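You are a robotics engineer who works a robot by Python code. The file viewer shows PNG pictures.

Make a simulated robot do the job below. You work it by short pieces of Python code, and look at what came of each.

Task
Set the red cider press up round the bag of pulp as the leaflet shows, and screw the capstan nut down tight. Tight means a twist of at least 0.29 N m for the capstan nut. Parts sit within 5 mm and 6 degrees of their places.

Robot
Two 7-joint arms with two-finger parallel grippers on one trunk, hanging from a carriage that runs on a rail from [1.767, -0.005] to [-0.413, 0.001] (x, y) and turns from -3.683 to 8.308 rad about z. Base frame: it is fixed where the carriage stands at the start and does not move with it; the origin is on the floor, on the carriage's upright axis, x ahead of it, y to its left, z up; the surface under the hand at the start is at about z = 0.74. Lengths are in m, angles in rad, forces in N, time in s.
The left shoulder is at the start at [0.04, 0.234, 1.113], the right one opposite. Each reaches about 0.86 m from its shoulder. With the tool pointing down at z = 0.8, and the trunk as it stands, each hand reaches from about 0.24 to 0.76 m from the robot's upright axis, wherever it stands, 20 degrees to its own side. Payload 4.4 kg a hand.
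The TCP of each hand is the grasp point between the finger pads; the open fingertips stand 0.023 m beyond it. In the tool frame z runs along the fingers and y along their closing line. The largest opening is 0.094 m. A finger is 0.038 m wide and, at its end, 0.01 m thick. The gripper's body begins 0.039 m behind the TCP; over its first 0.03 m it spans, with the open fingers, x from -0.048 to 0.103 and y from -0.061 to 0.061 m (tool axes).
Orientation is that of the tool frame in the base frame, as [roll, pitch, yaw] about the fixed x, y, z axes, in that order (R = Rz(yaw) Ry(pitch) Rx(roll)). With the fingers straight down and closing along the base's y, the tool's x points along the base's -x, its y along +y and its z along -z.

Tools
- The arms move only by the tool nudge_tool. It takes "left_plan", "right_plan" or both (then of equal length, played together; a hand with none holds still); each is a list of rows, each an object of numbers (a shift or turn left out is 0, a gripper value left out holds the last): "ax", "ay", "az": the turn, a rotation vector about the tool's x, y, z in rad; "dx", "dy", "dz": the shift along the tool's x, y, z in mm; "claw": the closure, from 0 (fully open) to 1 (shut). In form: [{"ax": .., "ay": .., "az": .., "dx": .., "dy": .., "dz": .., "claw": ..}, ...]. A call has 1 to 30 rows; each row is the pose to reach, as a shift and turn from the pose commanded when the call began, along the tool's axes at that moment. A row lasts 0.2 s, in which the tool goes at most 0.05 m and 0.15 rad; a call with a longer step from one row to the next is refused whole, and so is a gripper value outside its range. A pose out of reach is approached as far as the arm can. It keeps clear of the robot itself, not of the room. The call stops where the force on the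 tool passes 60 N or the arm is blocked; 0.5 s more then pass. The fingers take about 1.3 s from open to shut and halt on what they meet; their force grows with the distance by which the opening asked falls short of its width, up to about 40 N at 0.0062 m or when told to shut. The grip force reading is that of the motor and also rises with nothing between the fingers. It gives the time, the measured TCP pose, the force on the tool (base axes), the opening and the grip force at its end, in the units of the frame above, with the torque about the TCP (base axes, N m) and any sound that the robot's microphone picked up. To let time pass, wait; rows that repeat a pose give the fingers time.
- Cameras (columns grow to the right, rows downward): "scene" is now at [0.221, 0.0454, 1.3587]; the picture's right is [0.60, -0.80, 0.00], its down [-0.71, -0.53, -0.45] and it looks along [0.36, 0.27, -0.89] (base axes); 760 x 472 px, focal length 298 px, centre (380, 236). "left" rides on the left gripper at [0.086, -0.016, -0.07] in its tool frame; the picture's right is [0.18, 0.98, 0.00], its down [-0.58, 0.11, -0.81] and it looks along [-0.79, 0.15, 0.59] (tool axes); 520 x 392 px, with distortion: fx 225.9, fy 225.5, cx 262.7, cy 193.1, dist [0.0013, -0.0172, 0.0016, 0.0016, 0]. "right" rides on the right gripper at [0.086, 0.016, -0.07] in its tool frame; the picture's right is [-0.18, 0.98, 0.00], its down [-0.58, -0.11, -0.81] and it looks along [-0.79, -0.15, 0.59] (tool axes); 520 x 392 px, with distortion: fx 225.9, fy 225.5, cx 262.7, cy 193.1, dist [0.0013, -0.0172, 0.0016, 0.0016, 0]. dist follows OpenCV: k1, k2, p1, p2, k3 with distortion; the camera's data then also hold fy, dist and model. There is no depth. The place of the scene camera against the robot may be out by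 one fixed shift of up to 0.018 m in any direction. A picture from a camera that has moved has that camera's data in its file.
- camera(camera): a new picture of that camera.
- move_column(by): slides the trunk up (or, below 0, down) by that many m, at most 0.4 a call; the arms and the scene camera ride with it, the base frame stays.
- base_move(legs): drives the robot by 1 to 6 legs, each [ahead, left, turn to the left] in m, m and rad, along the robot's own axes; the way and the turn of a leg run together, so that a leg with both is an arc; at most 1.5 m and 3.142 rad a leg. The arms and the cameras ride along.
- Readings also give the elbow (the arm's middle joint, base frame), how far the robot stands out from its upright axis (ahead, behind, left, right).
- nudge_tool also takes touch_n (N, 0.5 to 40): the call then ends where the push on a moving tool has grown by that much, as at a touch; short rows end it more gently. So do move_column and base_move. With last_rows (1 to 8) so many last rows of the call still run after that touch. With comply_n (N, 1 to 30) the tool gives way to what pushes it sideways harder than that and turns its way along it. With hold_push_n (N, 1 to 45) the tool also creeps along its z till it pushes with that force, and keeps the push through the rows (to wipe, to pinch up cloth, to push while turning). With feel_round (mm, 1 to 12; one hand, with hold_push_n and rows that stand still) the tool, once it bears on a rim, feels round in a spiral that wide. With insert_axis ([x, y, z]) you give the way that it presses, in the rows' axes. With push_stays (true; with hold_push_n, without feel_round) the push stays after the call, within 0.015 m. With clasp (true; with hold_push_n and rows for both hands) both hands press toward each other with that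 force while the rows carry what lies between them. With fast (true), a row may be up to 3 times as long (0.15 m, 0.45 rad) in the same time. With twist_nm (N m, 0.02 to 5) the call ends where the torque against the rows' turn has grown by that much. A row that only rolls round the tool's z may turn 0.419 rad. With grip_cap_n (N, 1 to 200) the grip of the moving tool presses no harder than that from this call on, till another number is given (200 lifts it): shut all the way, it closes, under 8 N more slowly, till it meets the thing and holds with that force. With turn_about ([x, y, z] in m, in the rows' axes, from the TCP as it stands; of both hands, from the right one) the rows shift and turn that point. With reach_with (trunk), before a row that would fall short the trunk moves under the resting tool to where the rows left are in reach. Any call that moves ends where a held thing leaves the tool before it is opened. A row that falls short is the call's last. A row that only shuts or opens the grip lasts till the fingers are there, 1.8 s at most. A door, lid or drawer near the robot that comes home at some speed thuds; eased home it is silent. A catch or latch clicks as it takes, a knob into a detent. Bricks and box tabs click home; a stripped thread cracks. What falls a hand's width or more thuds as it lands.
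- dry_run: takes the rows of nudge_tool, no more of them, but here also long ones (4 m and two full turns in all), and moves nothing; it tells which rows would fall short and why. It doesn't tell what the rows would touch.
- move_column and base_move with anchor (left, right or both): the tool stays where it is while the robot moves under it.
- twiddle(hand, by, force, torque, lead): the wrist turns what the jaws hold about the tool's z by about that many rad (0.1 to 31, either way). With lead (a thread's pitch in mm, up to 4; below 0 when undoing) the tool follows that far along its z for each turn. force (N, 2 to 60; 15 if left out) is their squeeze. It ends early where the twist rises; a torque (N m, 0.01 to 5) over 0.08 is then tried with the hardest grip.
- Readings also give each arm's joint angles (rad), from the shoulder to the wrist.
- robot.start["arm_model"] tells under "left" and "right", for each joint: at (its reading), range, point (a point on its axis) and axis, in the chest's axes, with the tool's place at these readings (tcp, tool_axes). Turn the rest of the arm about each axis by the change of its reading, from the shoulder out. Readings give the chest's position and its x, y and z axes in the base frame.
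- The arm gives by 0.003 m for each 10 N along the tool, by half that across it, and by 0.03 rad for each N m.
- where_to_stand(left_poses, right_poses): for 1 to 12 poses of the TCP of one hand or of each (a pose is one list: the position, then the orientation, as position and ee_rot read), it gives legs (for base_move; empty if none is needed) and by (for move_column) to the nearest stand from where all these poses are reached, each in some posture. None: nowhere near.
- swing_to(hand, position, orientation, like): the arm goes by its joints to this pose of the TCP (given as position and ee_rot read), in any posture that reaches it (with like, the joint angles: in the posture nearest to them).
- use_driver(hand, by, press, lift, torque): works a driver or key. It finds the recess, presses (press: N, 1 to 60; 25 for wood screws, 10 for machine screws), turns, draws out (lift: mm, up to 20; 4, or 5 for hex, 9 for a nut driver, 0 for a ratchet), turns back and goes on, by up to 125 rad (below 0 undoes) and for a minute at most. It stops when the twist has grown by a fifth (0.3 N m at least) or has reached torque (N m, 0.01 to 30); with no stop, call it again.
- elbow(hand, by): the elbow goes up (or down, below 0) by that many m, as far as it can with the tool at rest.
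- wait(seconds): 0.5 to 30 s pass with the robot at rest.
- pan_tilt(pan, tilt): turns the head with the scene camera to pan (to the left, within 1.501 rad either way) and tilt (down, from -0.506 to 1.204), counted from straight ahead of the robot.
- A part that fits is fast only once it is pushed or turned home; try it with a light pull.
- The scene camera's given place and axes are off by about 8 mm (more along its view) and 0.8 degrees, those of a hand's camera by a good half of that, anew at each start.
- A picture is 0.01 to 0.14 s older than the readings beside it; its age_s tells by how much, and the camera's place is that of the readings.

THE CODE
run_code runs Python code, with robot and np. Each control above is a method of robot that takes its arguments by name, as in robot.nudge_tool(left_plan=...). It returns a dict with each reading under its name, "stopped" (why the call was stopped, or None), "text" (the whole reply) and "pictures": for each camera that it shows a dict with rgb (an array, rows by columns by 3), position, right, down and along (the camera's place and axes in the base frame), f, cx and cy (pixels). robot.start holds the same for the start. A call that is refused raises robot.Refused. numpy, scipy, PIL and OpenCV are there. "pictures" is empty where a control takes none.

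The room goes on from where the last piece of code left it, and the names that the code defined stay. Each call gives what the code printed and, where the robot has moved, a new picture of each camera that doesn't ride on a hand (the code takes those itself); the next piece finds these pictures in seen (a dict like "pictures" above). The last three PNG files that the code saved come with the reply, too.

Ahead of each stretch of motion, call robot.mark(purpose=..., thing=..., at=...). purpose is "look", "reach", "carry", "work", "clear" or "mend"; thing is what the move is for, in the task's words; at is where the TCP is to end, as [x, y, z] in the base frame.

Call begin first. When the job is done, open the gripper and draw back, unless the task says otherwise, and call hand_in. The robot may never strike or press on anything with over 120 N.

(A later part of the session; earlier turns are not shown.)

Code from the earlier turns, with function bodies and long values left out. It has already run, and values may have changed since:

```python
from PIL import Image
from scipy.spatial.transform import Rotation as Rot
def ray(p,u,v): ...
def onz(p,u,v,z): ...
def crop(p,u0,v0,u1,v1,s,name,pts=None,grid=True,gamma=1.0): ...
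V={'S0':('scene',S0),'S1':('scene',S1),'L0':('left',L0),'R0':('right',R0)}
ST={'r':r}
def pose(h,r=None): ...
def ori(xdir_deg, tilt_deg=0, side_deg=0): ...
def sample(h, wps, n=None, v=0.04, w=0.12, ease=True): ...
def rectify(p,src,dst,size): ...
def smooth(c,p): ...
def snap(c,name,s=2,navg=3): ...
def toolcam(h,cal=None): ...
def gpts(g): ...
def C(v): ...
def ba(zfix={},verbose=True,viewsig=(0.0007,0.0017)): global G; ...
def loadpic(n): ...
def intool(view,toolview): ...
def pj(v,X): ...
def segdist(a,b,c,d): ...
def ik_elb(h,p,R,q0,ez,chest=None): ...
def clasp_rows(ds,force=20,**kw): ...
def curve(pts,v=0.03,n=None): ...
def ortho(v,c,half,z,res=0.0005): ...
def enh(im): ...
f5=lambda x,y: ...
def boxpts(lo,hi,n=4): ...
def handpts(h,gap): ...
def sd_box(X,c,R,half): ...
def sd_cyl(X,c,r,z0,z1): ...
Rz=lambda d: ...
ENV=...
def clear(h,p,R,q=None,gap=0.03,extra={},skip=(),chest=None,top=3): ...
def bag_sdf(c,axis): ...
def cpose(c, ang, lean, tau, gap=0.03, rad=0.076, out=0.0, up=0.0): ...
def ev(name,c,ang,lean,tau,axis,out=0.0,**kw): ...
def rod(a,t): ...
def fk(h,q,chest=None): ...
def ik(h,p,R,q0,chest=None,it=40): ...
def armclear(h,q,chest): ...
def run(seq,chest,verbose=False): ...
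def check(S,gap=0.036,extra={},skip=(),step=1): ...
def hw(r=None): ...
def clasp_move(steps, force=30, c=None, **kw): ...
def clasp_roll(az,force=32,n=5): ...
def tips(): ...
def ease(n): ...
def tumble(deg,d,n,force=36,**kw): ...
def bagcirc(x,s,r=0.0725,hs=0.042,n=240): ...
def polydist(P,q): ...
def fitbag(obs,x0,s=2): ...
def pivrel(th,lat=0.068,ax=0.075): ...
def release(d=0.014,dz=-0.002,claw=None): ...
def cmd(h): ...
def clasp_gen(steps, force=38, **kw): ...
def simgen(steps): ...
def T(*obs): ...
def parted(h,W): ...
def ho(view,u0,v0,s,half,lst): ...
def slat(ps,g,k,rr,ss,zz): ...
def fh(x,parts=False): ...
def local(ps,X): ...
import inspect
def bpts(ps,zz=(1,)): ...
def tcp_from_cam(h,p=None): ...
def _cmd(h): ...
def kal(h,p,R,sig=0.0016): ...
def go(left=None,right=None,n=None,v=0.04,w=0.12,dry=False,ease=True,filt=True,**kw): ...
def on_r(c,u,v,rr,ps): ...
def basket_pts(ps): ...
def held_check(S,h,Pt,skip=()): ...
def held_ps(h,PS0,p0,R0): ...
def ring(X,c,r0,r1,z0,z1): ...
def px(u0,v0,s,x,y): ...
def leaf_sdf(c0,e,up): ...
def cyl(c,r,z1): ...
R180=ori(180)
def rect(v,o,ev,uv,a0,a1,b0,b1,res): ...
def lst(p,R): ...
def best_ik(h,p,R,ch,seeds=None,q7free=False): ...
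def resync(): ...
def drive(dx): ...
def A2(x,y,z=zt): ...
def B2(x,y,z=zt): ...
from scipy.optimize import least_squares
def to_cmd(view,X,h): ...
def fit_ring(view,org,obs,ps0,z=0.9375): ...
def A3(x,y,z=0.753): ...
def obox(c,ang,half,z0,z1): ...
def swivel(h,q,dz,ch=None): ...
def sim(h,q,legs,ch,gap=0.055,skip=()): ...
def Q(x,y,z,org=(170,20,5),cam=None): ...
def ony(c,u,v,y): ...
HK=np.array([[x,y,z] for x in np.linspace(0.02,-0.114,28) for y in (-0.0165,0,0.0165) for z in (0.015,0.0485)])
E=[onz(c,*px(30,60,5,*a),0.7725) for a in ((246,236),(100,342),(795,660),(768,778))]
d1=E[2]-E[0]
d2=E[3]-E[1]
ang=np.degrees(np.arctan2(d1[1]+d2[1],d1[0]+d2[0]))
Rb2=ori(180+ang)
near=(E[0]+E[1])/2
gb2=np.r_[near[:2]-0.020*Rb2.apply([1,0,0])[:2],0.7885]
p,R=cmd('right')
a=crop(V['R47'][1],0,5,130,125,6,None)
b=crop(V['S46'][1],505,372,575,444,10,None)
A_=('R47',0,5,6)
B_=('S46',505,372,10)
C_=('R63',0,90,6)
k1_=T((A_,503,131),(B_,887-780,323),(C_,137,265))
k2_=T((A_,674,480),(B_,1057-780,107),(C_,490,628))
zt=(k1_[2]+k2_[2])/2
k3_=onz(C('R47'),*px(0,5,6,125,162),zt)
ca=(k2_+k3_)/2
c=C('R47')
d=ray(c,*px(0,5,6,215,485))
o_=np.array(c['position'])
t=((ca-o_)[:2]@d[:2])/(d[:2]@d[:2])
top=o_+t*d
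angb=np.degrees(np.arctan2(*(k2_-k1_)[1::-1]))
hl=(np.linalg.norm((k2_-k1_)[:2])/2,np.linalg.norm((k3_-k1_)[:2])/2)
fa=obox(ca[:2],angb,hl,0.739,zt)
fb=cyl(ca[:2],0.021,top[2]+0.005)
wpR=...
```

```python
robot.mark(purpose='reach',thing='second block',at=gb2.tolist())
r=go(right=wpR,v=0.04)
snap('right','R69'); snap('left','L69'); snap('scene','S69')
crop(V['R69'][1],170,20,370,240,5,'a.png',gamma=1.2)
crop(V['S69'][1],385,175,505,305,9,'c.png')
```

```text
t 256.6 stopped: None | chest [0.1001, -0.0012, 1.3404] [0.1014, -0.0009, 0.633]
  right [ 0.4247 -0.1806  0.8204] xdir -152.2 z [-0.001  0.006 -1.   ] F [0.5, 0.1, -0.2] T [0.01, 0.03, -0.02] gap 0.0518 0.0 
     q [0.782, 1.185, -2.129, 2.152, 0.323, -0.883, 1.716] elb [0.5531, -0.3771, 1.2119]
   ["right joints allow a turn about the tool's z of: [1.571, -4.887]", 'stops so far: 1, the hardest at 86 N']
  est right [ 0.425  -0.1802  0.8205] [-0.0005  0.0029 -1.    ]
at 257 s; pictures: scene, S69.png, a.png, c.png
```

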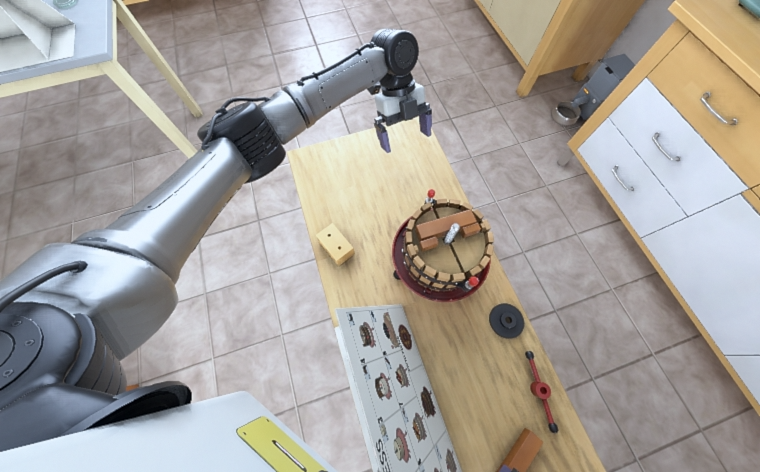

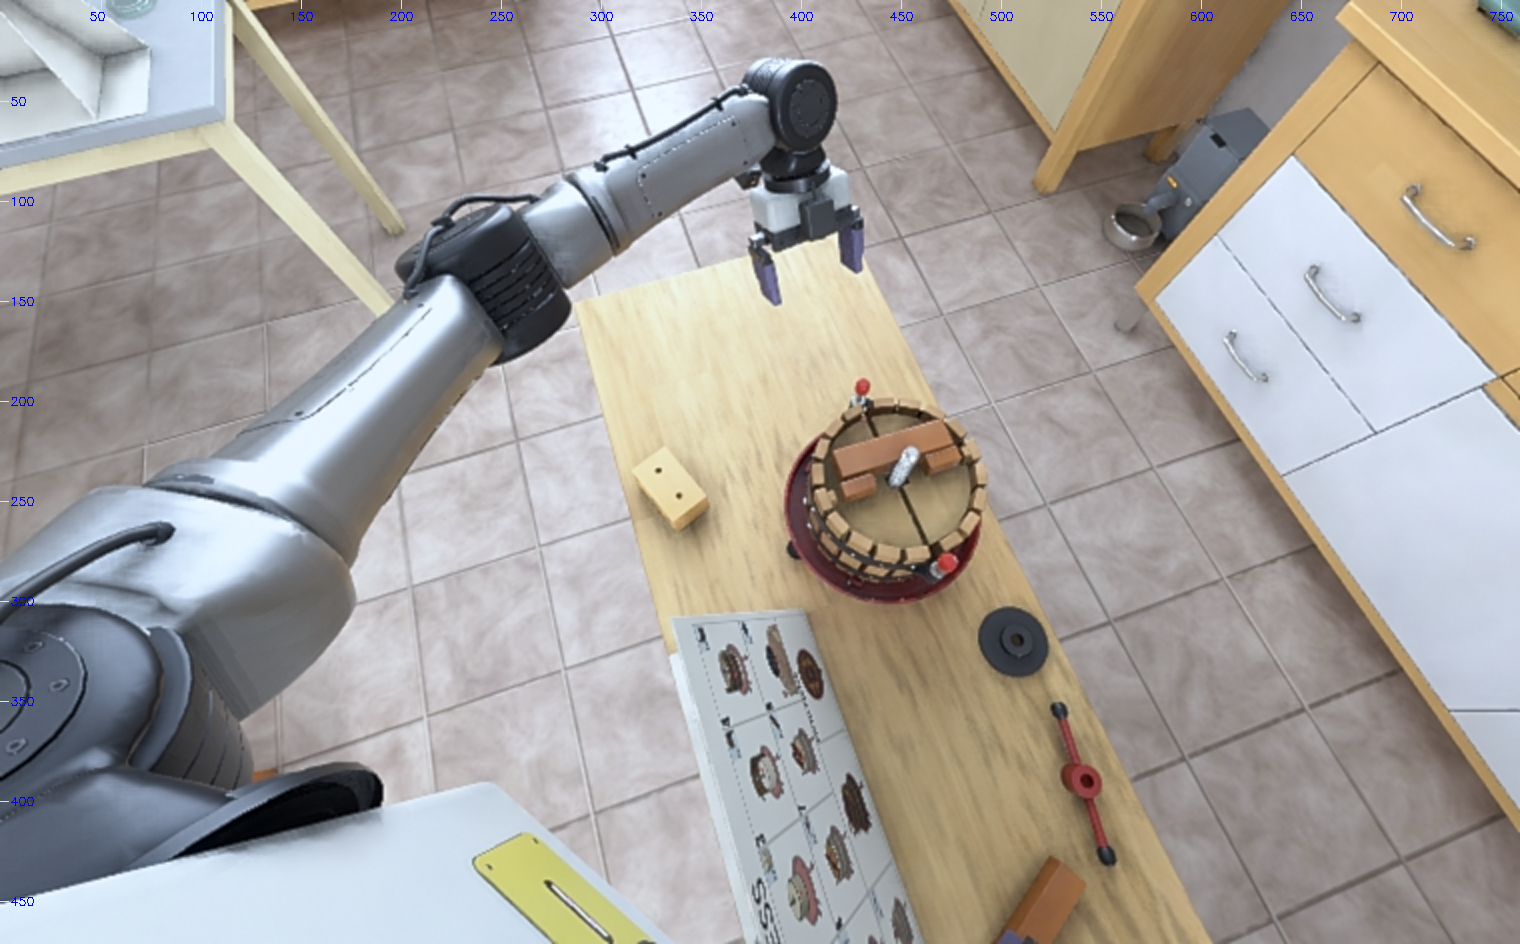

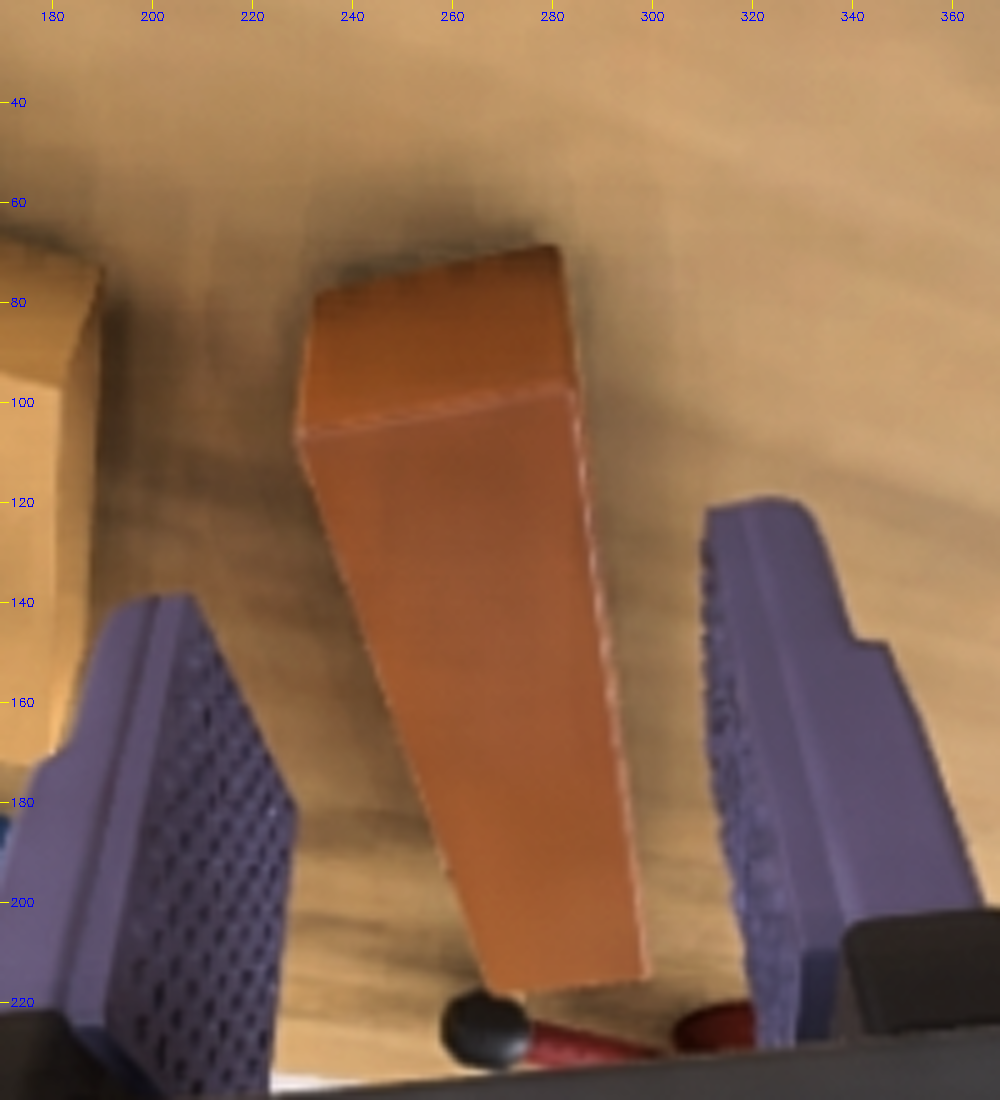

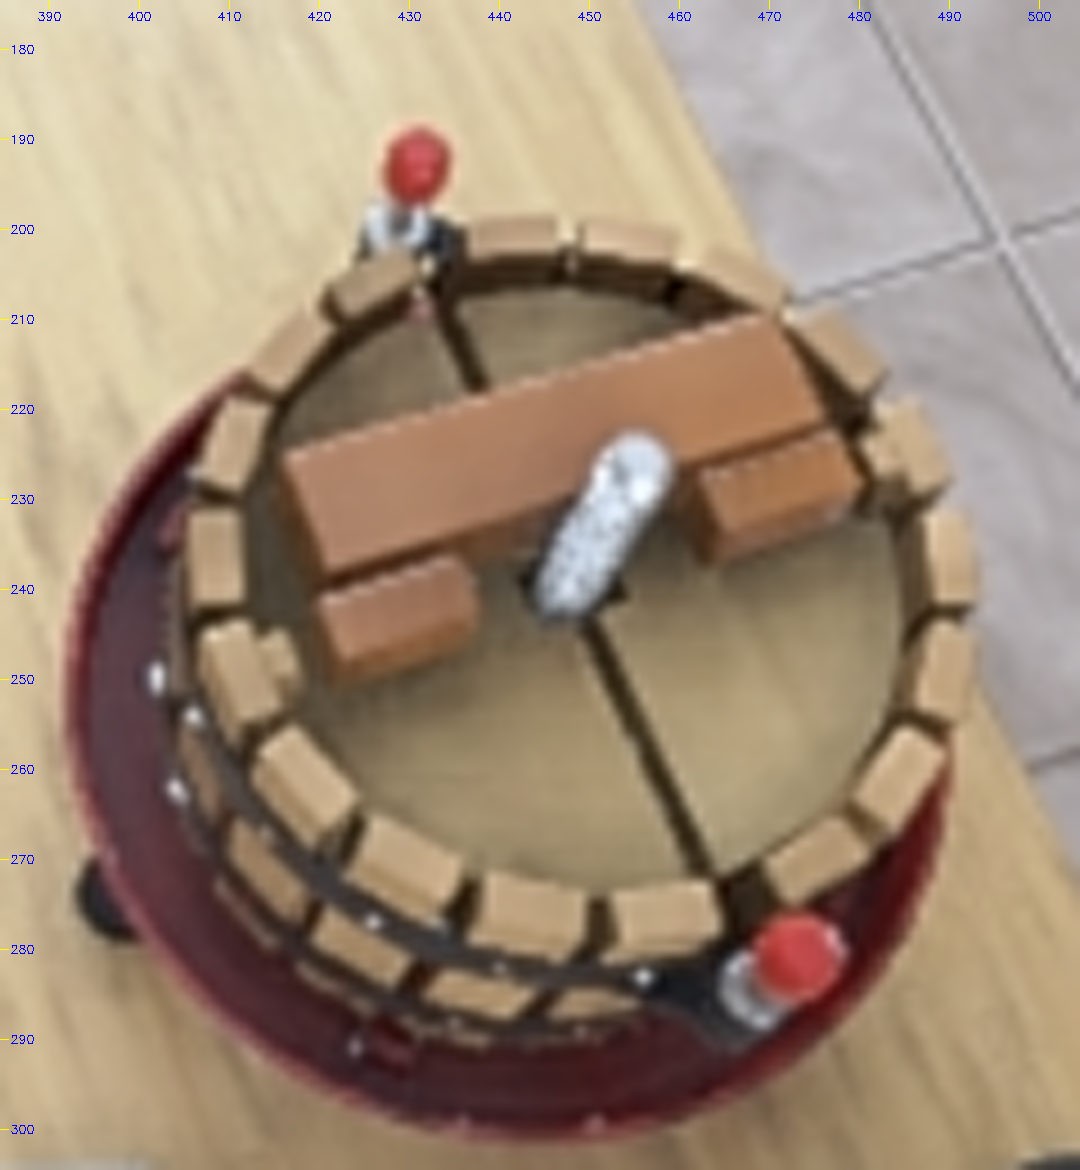

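```python
o=(170,20,5)
for z in (0.045,0.0465,0.048):
    Tt=[Q(*a,z,o) for a in ((294,438),(579,387),(491,993),(653,976))]; print(z,[t.round(4).tolist() for t in Tt],np.linalg.norm(Tt[0]-Tt[2]).round(4),np.linalg.norm(Tt[0]-Tt[1]).round(4))
z=0.0467; Tt=np.array([Q(*a,z,o) for a in ((294,438),(579,387),(491,993),(653,976))])
nr=Tt[:2].mean(0); fr=Tt[2:].mean(0); yaw=np.arctan2(nr[1]-fr[1],nr[0]-fr[0]); print(nr,fr,np.degrees(yaw))
p,R=cmd('right')
Rq=R*Rot.from_euler('z',yaw); xd=Rq.apply([1,0,0]); Rq=ori(np.degrees(np.arctan2(xd[1],xd[0])))
q=p+R.apply([nr[0]-0.020,nr[1]-0.020*yaw,z-0.0147]); print(q)
r=go(right=[(q,Rq,0.52)],n=4)
r=go(right=[(cmd('right')[0],None,1.0)],n=1,ease=False)
snap('right','R70'); crop(V['R70'][1],170,60,370,260,5,'a.png',gamma=0.9)
```

```text
0.045 [[0.0197, -0.0167, 0.045], [0.0197, 0.016, 0.045], [-0.1098, -0.0159, 0.045], [-0.1096, 0.017, 0.045]] 0.1295 0.0327
0.0465 [[0.0188, -0.0171, 0.0465], [0.0188, 0.016, 0.0465], [-0.1124, -0.0164, 0.0465], [-0.1122, 0.017, 0.0465]] 0.1312 0.0331
0.048 [[0.0179, -0.0175, 0.048], [0.0179, 0.016, 0.048], [-0.1149, -0.0168, 0.048], [-0.1147, 0.0171, 0.048]] 0.1328 0.0335
[ 0.0187 -0.0006  0.0467] [-0.1126  0.0003  0.0467] -0.3838848673905559
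[ 0.4264 -0.1799  0.7885]
t 258.0 stopped: None | chest [0.0991, -0.0012, 1.3401] [0.1014, -0.0009, 0.633]
  right [ 0.4267 -0.1807  0.7864] xdir -151.6 z [-0.005 -0.006 -1.   ] F [0.5, -0.3, 0.1] T [0.0, 0.02, 0.0] gap 0.0452 0.1 
     q [0.733, 1.117, -2.115, 2.04, 0.318, -0.834, 1.726] elb [0.5535, -0.359, 1.1905]
   ["right joints allow a turn about the tool's z of: [1.571, -5.061]", 'stops so far: 1, the hardest at 86 N']
  est right [ 0.4266 -0.1798  0.7874] [-0.0025 -0.0029 -1.    ]
t 259.2 stopped: None | chest [0.0991, -0.0011, 1.3401] [0.1014, -0.0009, 0.633]
  right [ 0.4269 -0.1808  0.7865] xdir -151.6 z [ 0.003 -0.003 -1.   ] F [0.0, 0.2, -0.1] T [0.0, -0.03, 0.0] gap 0.0327 40.1 
     q [0.731, 1.117, -2.114, 2.042, 0.312, -0.841, 1.73] elb [0.5534, -0.3594, 1.1859]
   ["right joints allow a turn about the tool's z of: [1.571, -5.061]", 'stops so far: 1, the hardest at 86 N']
  est right [ 0.427  -0.1799  0.7874] [-0.0001 -0.0036 -1.    ]
at 259 s; pictures: scene, R70.png, a.png
```

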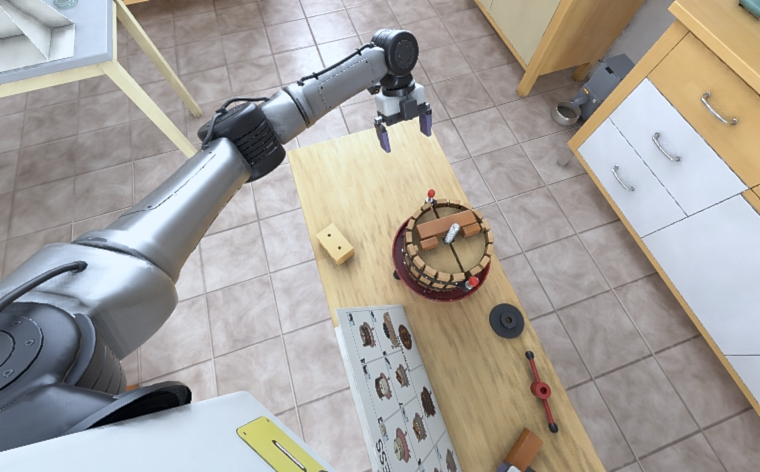

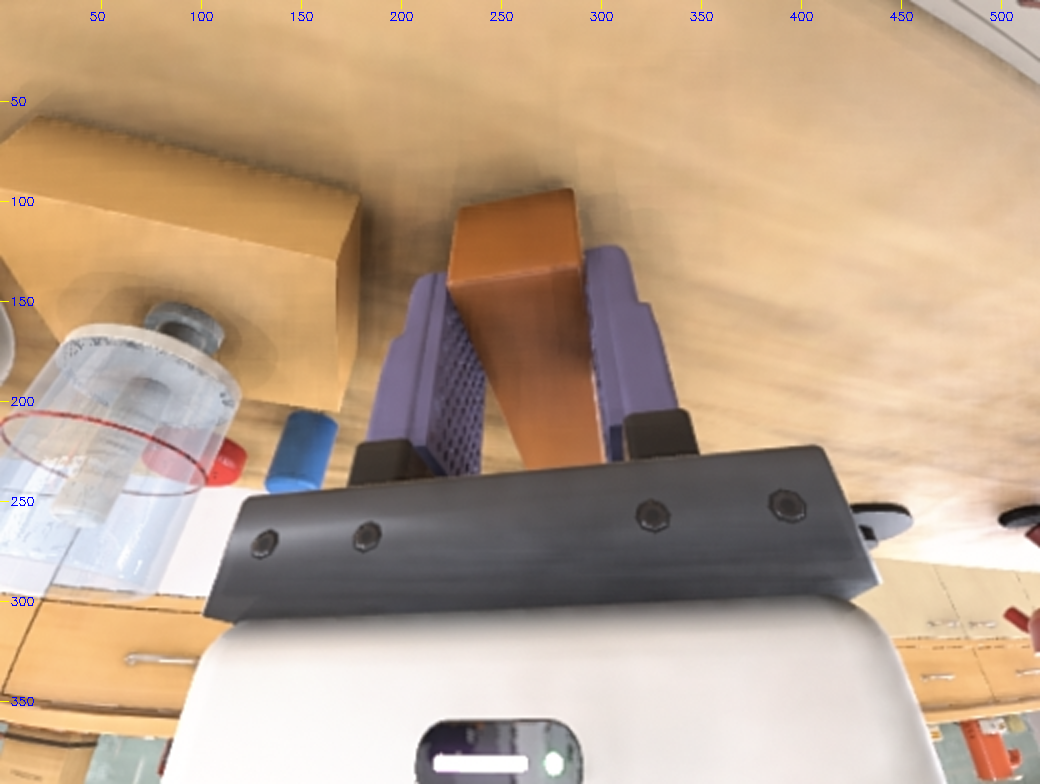

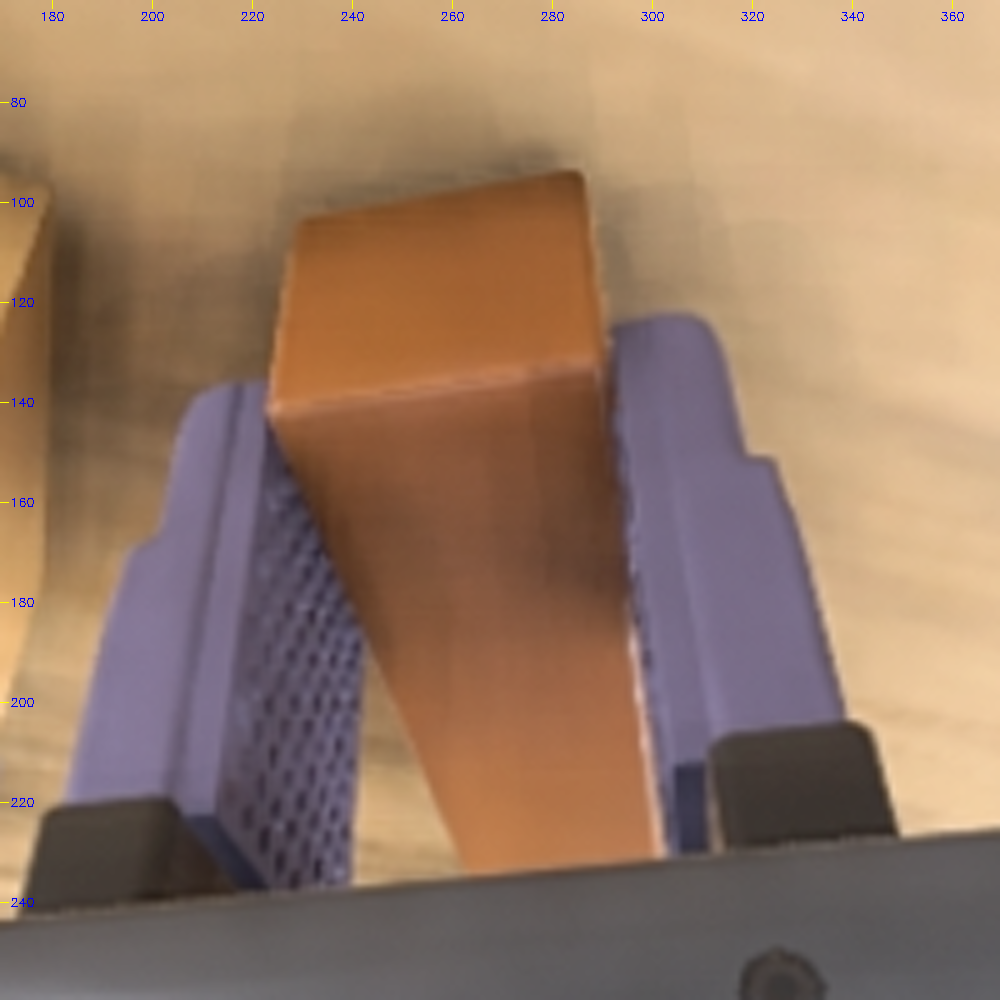

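```python
p,R=cmd('right')
pl2=np.array([0.431,0.3122,0.9716]); hov=pl2+[0,-0.005,0.025]
wpR=[(p+[0,0.003,0.04],None,None),((0.44,0.0,0.94),ori(192),None),((0.433,0.19,1.035),R180,None),(hov+[0,-0.02,0.035],R180,None),(hov,R180,None)]
S=go(right=wpR,dry=True,v=0.03); S2={'right':sample('right',wpR,90,0.03)}; check(S2,gap=0.033,skip=('b2',)); held_check(S2,'right',HK,skip=('b2','table'))
robot.mark(purpose='carry',thing='second block',at=pl2.tolist())
r=go(right=wpR,v=0.03)
snap('right','R71'); snap('left','L71')
crop(V['R71'][1],100,20,420,260,4,'a.png')
crop(V['L71'][1],165,110,320,235,7,'b.png')
```

```text
23 every row is in reach
right min [(0.019, 'fing', 'airlock', 0), (0.019, 'fing', 'spindle', 88), (0.023, 'body', 'airlock', 0), (0.027, 'fing', 'b1', 89), (0.027, 'rail', 'airlock', 0)] limit margin 0.17 err 0.1 q [ 1.19  0.17 -1.62  1.61  1.19 -1.48  2.1 ] elb [0.5689 0.0137 1.2008]
[('spindle', (0.0075, 89)), ('plates', (0.0089, 89)), ('halfA', (0.0101, 89)), ('pin2', (0.0205, 76)), ('nut', (0.0238, 5)), ('b1', (0.0283, 89))]
t 264.3 stopped: None | chest [0.0991, -0.001, 1.3396] [0.1014, -0.0009, 0.633]
  right [0.4302 0.3078 0.9967] xdir 179.8 z [-0.001  0.005 -1.   ] F [-0.7, 0.3, -0.5] T [-0.02, 0.06, 0.02] gap 0.0327 39.8 
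     q [1.199, 0.169, -1.625, 1.614, 1.194, -1.471, 2.11] elb [0.5706, 0.0128, 1.2028]
   ["right joints allow a turn about the tool's z of: [1.396, -5.061]", 'stops so far: 1, the hardest at 86 N']
  est right [0.4313 0.3076 0.9969] [-0.0001  0.0024 -1.    ]
at 264 s; pictures: scene, L71.png, a.png, b.png
```

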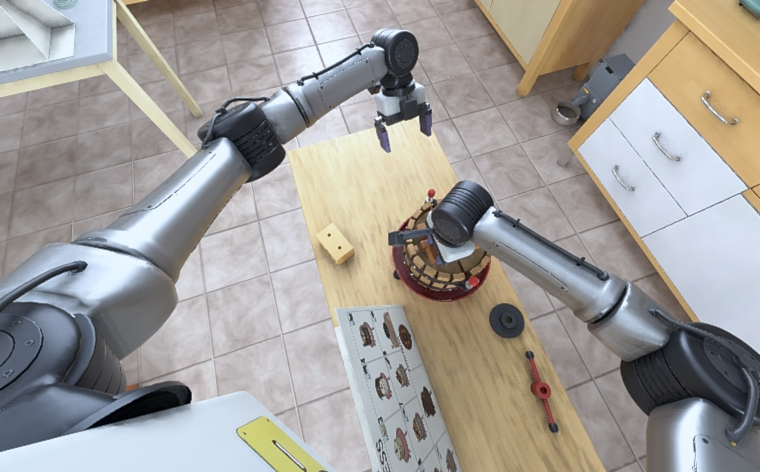

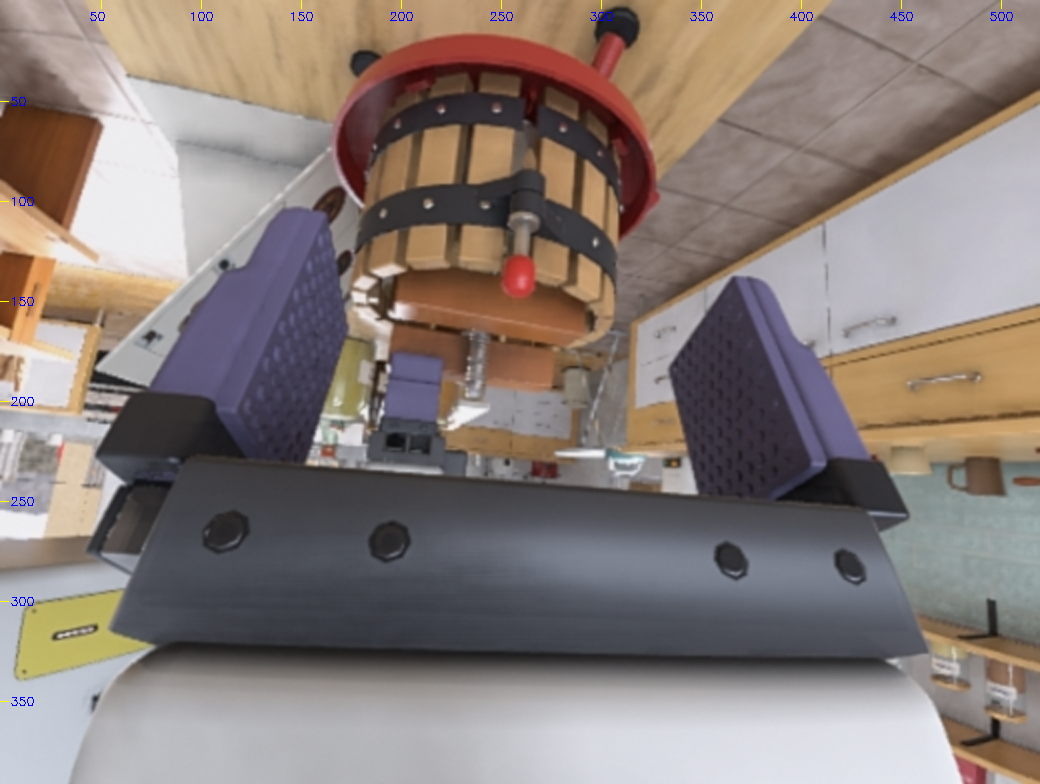

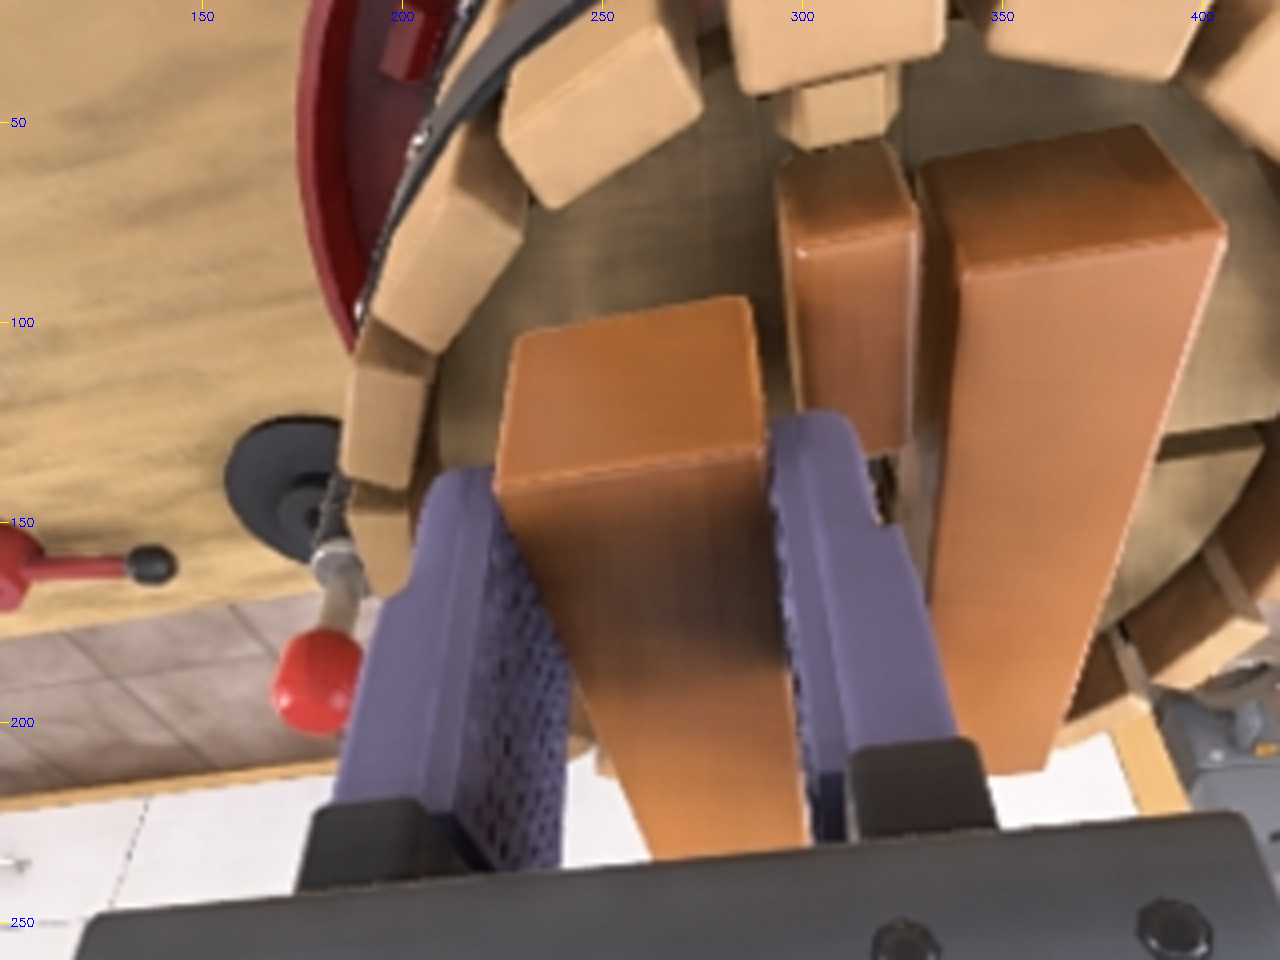

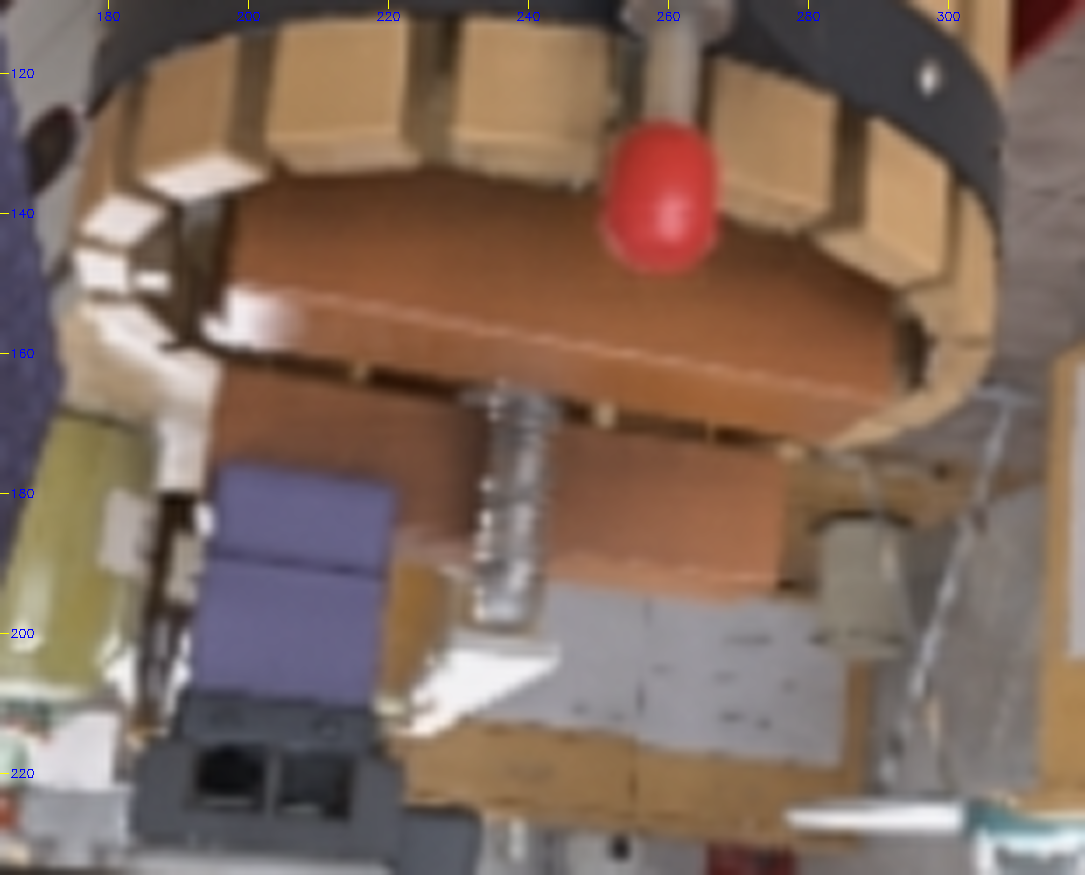

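```python
o=(100,20,4)
inn=((748,96),(940,50),(704,108),(551,209),(524,238),(440,353),(424,378),(408,487),(992,50),(1170,81))
for zz in (0.056,0.058,0.06):
    X=np.array([Q(*a,zz,o) for a in inn]); s2=least_squares(lambda x: np.linalg.norm(X[:,:2]-x[:2],axis=1)-0.0885,[-0.047,0.03]); print(zz,s2.x,np.abs(s2.fun).max().round(4),np.linalg.norm(X[0]-X[1]).round(4))
zp=0.0778
print('b1 base',[Q(*a,zp,o).round(4).tolist() for a in ((920,160),(1140,124))])
for dz in (0.031,0.033): print('b1 top',[Q(*a,zp-dz,o).round(4).tolist() for a in ((960,273),(1229,231),(1045,771),(932,600))])
print('handle base',[Q(*a,zp,o).round(4).tolist() for a in ((776,168),(888,143))],'top',[Q(*a,zp-0.026,o).round(4).tolist() for a in ((795,250),(921,218),(908,447))])
print('seam',[Q(*a,zp,o).round(4).tolist() for a in ((1165,436),(1278,417),(1157,463),(1262,447))])
```

```text
0.056 [-0.0455  0.033 ] 0.0006 0.0234
0.058 [-0.0462  0.0328] 0.0006 0.0238
0.06 [-0.0469  0.0325] 0.0007 0.0241
b1 base [[0.0196, 0.0457, 0.0778], [0.0188, 0.0782, 0.0778]]
b1 top [[0.0183, 0.0454, 0.0468], [0.0178, 0.0797, 0.0468], [-0.12, 0.0771, 0.0468], [-0.0488, 0.0455, 0.0468]]
b1 top [[0.0195, 0.0449, 0.0448], [0.019, 0.0786, 0.0448], [-0.1165, 0.0761, 0.0448], [-0.0464, 0.045, 0.0448]]
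handle base [[0.0226, 0.0237, 0.0778], [0.023, 0.0407, 0.0778]] top [[0.023, 0.024, 0.0518], [0.0242, 0.0409, 0.0518], [-0.0145, 0.0406, 0.0518]]
seam [[-0.0436, 0.0968, 0.0778], [-0.0429, 0.1178, 0.0778], [-0.0507, 0.0969, 0.0778], [-0.0503, 0.1172, 0.0778]]
at 264 s; pictures: none, as the robot has not moved
```

```python
p,R=cmd('right')
q=p+R.apply([0.0002,0.0042,0]); print(q)
r=go(right=[(np.r_[q[:2],p[2]-0.004],R180,None),(np.r_[q[:2],p[2]-0.015],R180,None),(np.r_[q[:2],p[2]-0.031],R180,None)],n=10,ease=False,touch_n=2.5)
snap('right','R72')
crop(V['R72'][1],100,20,420,260,4,'a.png')
if r['stopped'] and abs(cmd('right')[0][2]-0.9712)<0.0025:
    p,R=cmd('right')
    robot.mark(purpose='clear',thing='second block',at=(p+[0,0,0.05]).tolist())
    r=go(right=[(p,R180,0.55)],n=1,ease=False)
    snap('right','R73'); crop(V['R73'][1],100,20,420,260,4,'b.png')
```

```text
[0.4311 0.3118 0.9969]
t 266.9 stopped: stopped in row 10 (right hand): the force on the tool changed by as much as was asked; the commanded pose now lies on the row's line, as far along as the tool got | chest [0.099, -0.0011, 1.3396] [0.1014, -0.0009, 0.633]
  right [0.4294 0.3096 0.9718] xdir -179.7 z [ 0.005  0.002 -1.   ] F [0.0, -0.5, 0.0] T [0.04, 0.09, 0.02] gap 0.0327 40.1 
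     q [1.162, 0.15, -1.644, 1.562, 1.159, -1.442, 2.08] elb [0.5643, 0.0185, 1.1889]
   ["right joints allow a turn about the tool's z of: [1.571, -5.061]", 'stops so far: 1, the hardest at 86 N', "stopped in row 10 (right hand): the force on the tool changed by as much as was asked; the commanded pose now lies on the row's line, as far along as the tool got"]
  est right [0.4301 0.3109 0.9717] [ 0.0056  0.0013 -1.    ]
t 267.7 stopped: None | chest [0.0991, -0.0011, 1.3396] [0.1014, -0.0009, 0.633]
  right [0.4314 0.3109 0.9723] xdir 179.8 z [-0.006 -0.003 -1.   ] F [0.2, 0.0, 0.7] T [0.0, -0.04, -0.04] gap 0.0419 0.0 
     q [1.161, 0.154, -1.637, 1.557, 1.169, -1.443, 2.079] elb [0.5634, 0.0171, 1.1872]
   ["right joints allow a turn about the tool's z of: [1.571, -5.061]", 'stops so far: 1, the hardest at 86 N']
  est right [0.4312 0.3107 0.972 ] [-0.0033 -0.0017 -1.    ]
at 268 s; pictures: scene, a.png, R73.png, b.png
```

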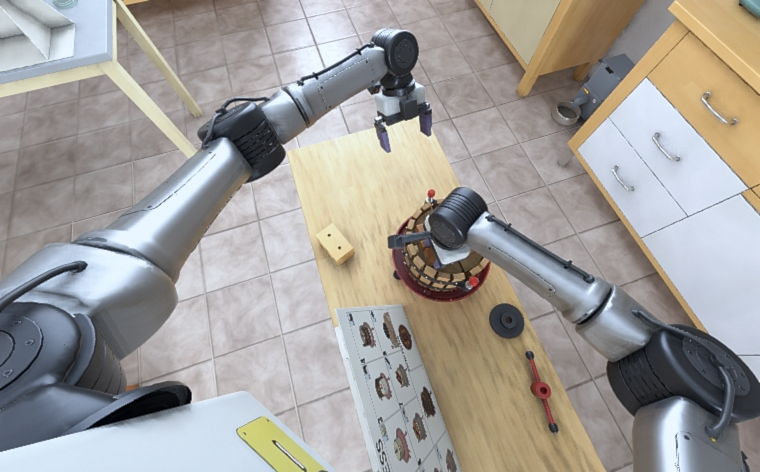

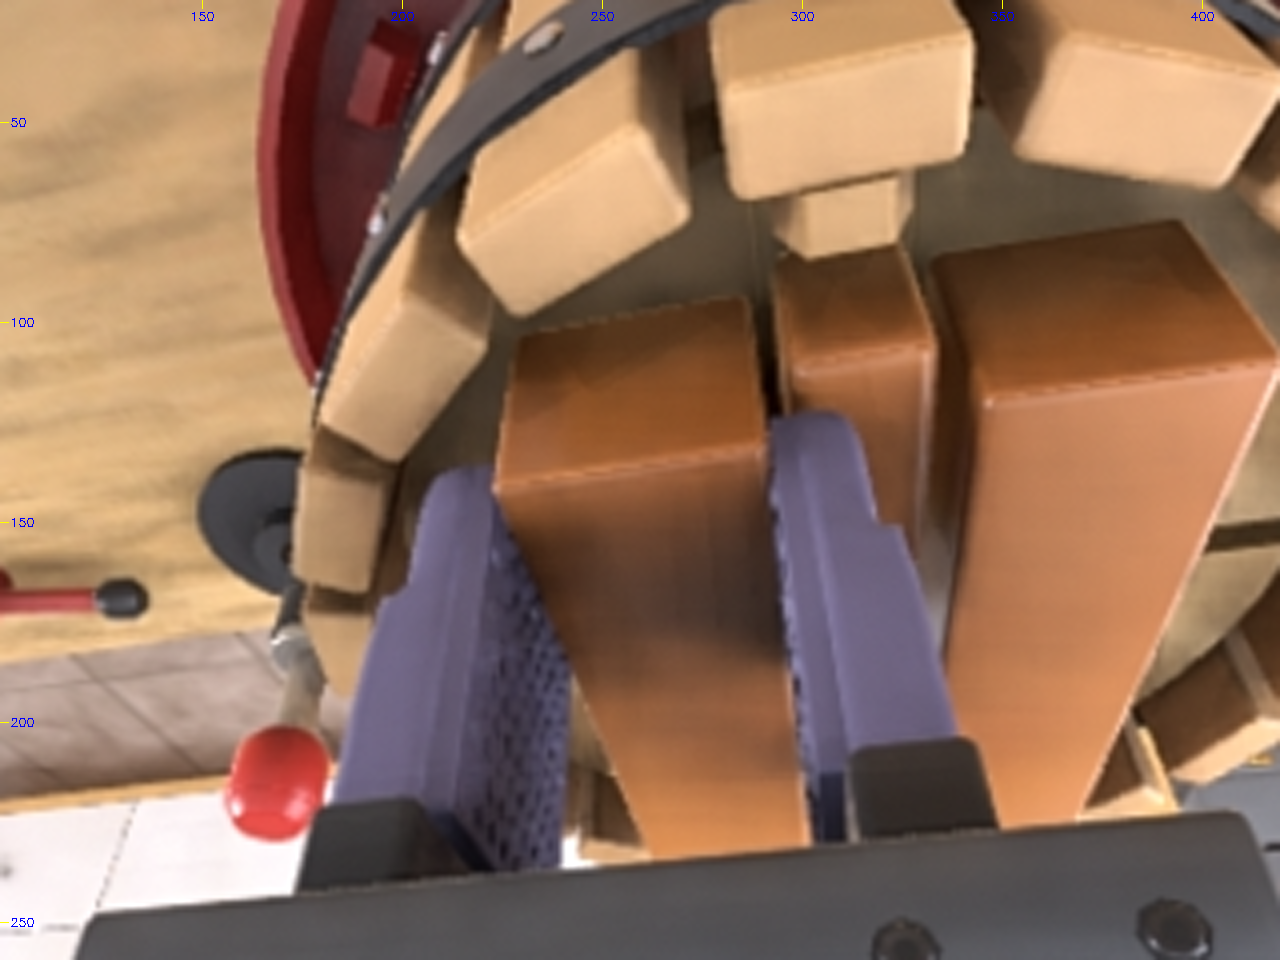

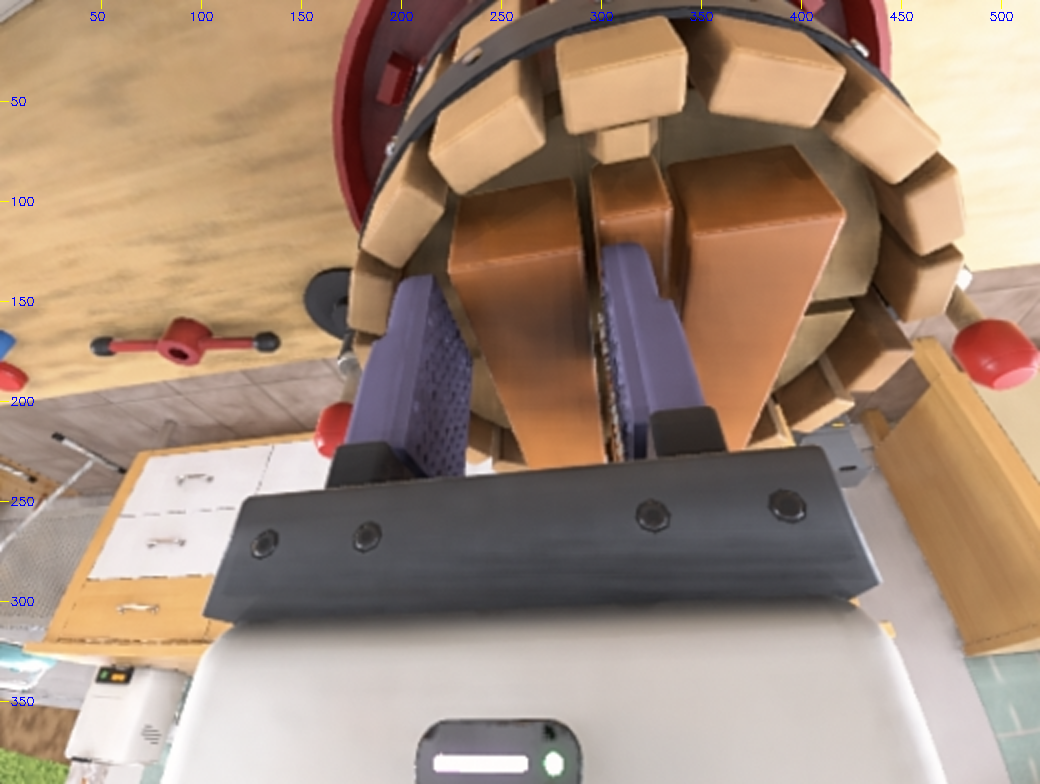

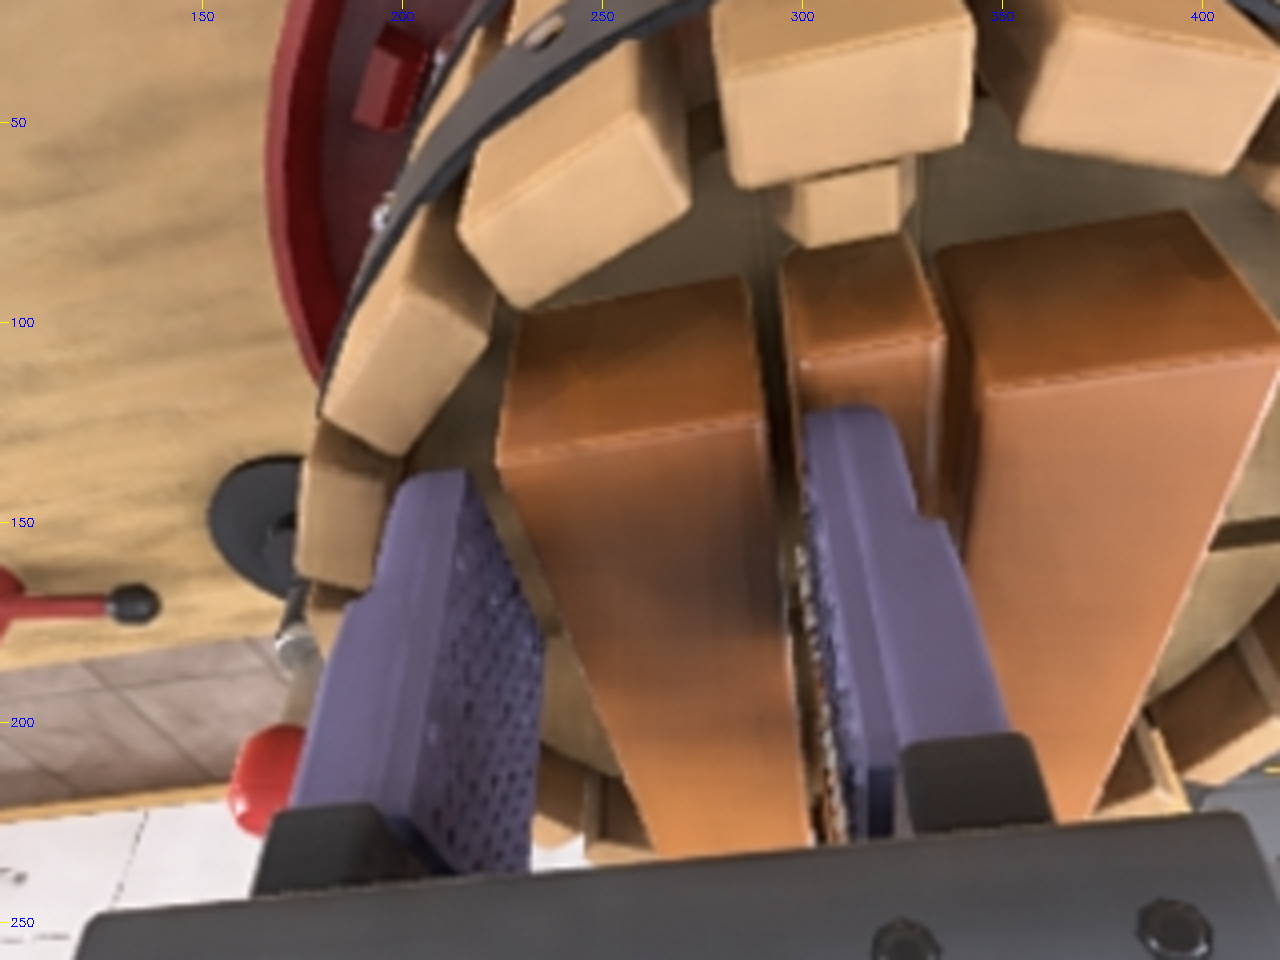

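```python
import inspect
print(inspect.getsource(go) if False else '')
snap('scene','S90'); snap('right','R90'); snap('left','L90')
print(pose('right'), cmd('right'))
print(ST['r']['text'])
```

```text
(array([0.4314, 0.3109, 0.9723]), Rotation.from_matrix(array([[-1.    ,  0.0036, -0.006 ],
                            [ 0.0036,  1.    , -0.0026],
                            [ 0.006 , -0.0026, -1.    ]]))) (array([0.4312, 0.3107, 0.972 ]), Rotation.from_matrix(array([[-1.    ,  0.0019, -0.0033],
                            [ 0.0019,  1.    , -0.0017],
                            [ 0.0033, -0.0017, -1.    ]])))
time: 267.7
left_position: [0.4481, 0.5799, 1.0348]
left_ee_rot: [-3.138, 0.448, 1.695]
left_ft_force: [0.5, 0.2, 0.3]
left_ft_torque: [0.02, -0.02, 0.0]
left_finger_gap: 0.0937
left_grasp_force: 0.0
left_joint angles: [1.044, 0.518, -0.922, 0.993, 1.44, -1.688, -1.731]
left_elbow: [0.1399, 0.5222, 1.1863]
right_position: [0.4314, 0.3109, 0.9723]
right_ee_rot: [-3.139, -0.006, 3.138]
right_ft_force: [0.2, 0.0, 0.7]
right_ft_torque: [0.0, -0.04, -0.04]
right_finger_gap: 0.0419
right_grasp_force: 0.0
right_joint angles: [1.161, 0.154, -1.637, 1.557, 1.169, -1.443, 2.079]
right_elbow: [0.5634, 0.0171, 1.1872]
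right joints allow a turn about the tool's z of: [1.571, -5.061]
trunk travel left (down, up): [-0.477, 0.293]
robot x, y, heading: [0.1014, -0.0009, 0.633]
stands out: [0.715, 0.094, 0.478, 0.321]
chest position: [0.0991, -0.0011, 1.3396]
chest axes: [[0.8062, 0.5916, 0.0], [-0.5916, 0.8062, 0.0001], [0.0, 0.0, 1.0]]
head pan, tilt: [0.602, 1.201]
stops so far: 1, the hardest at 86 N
at 268 s; pictures: S90.png, R90.png, L90.png
```

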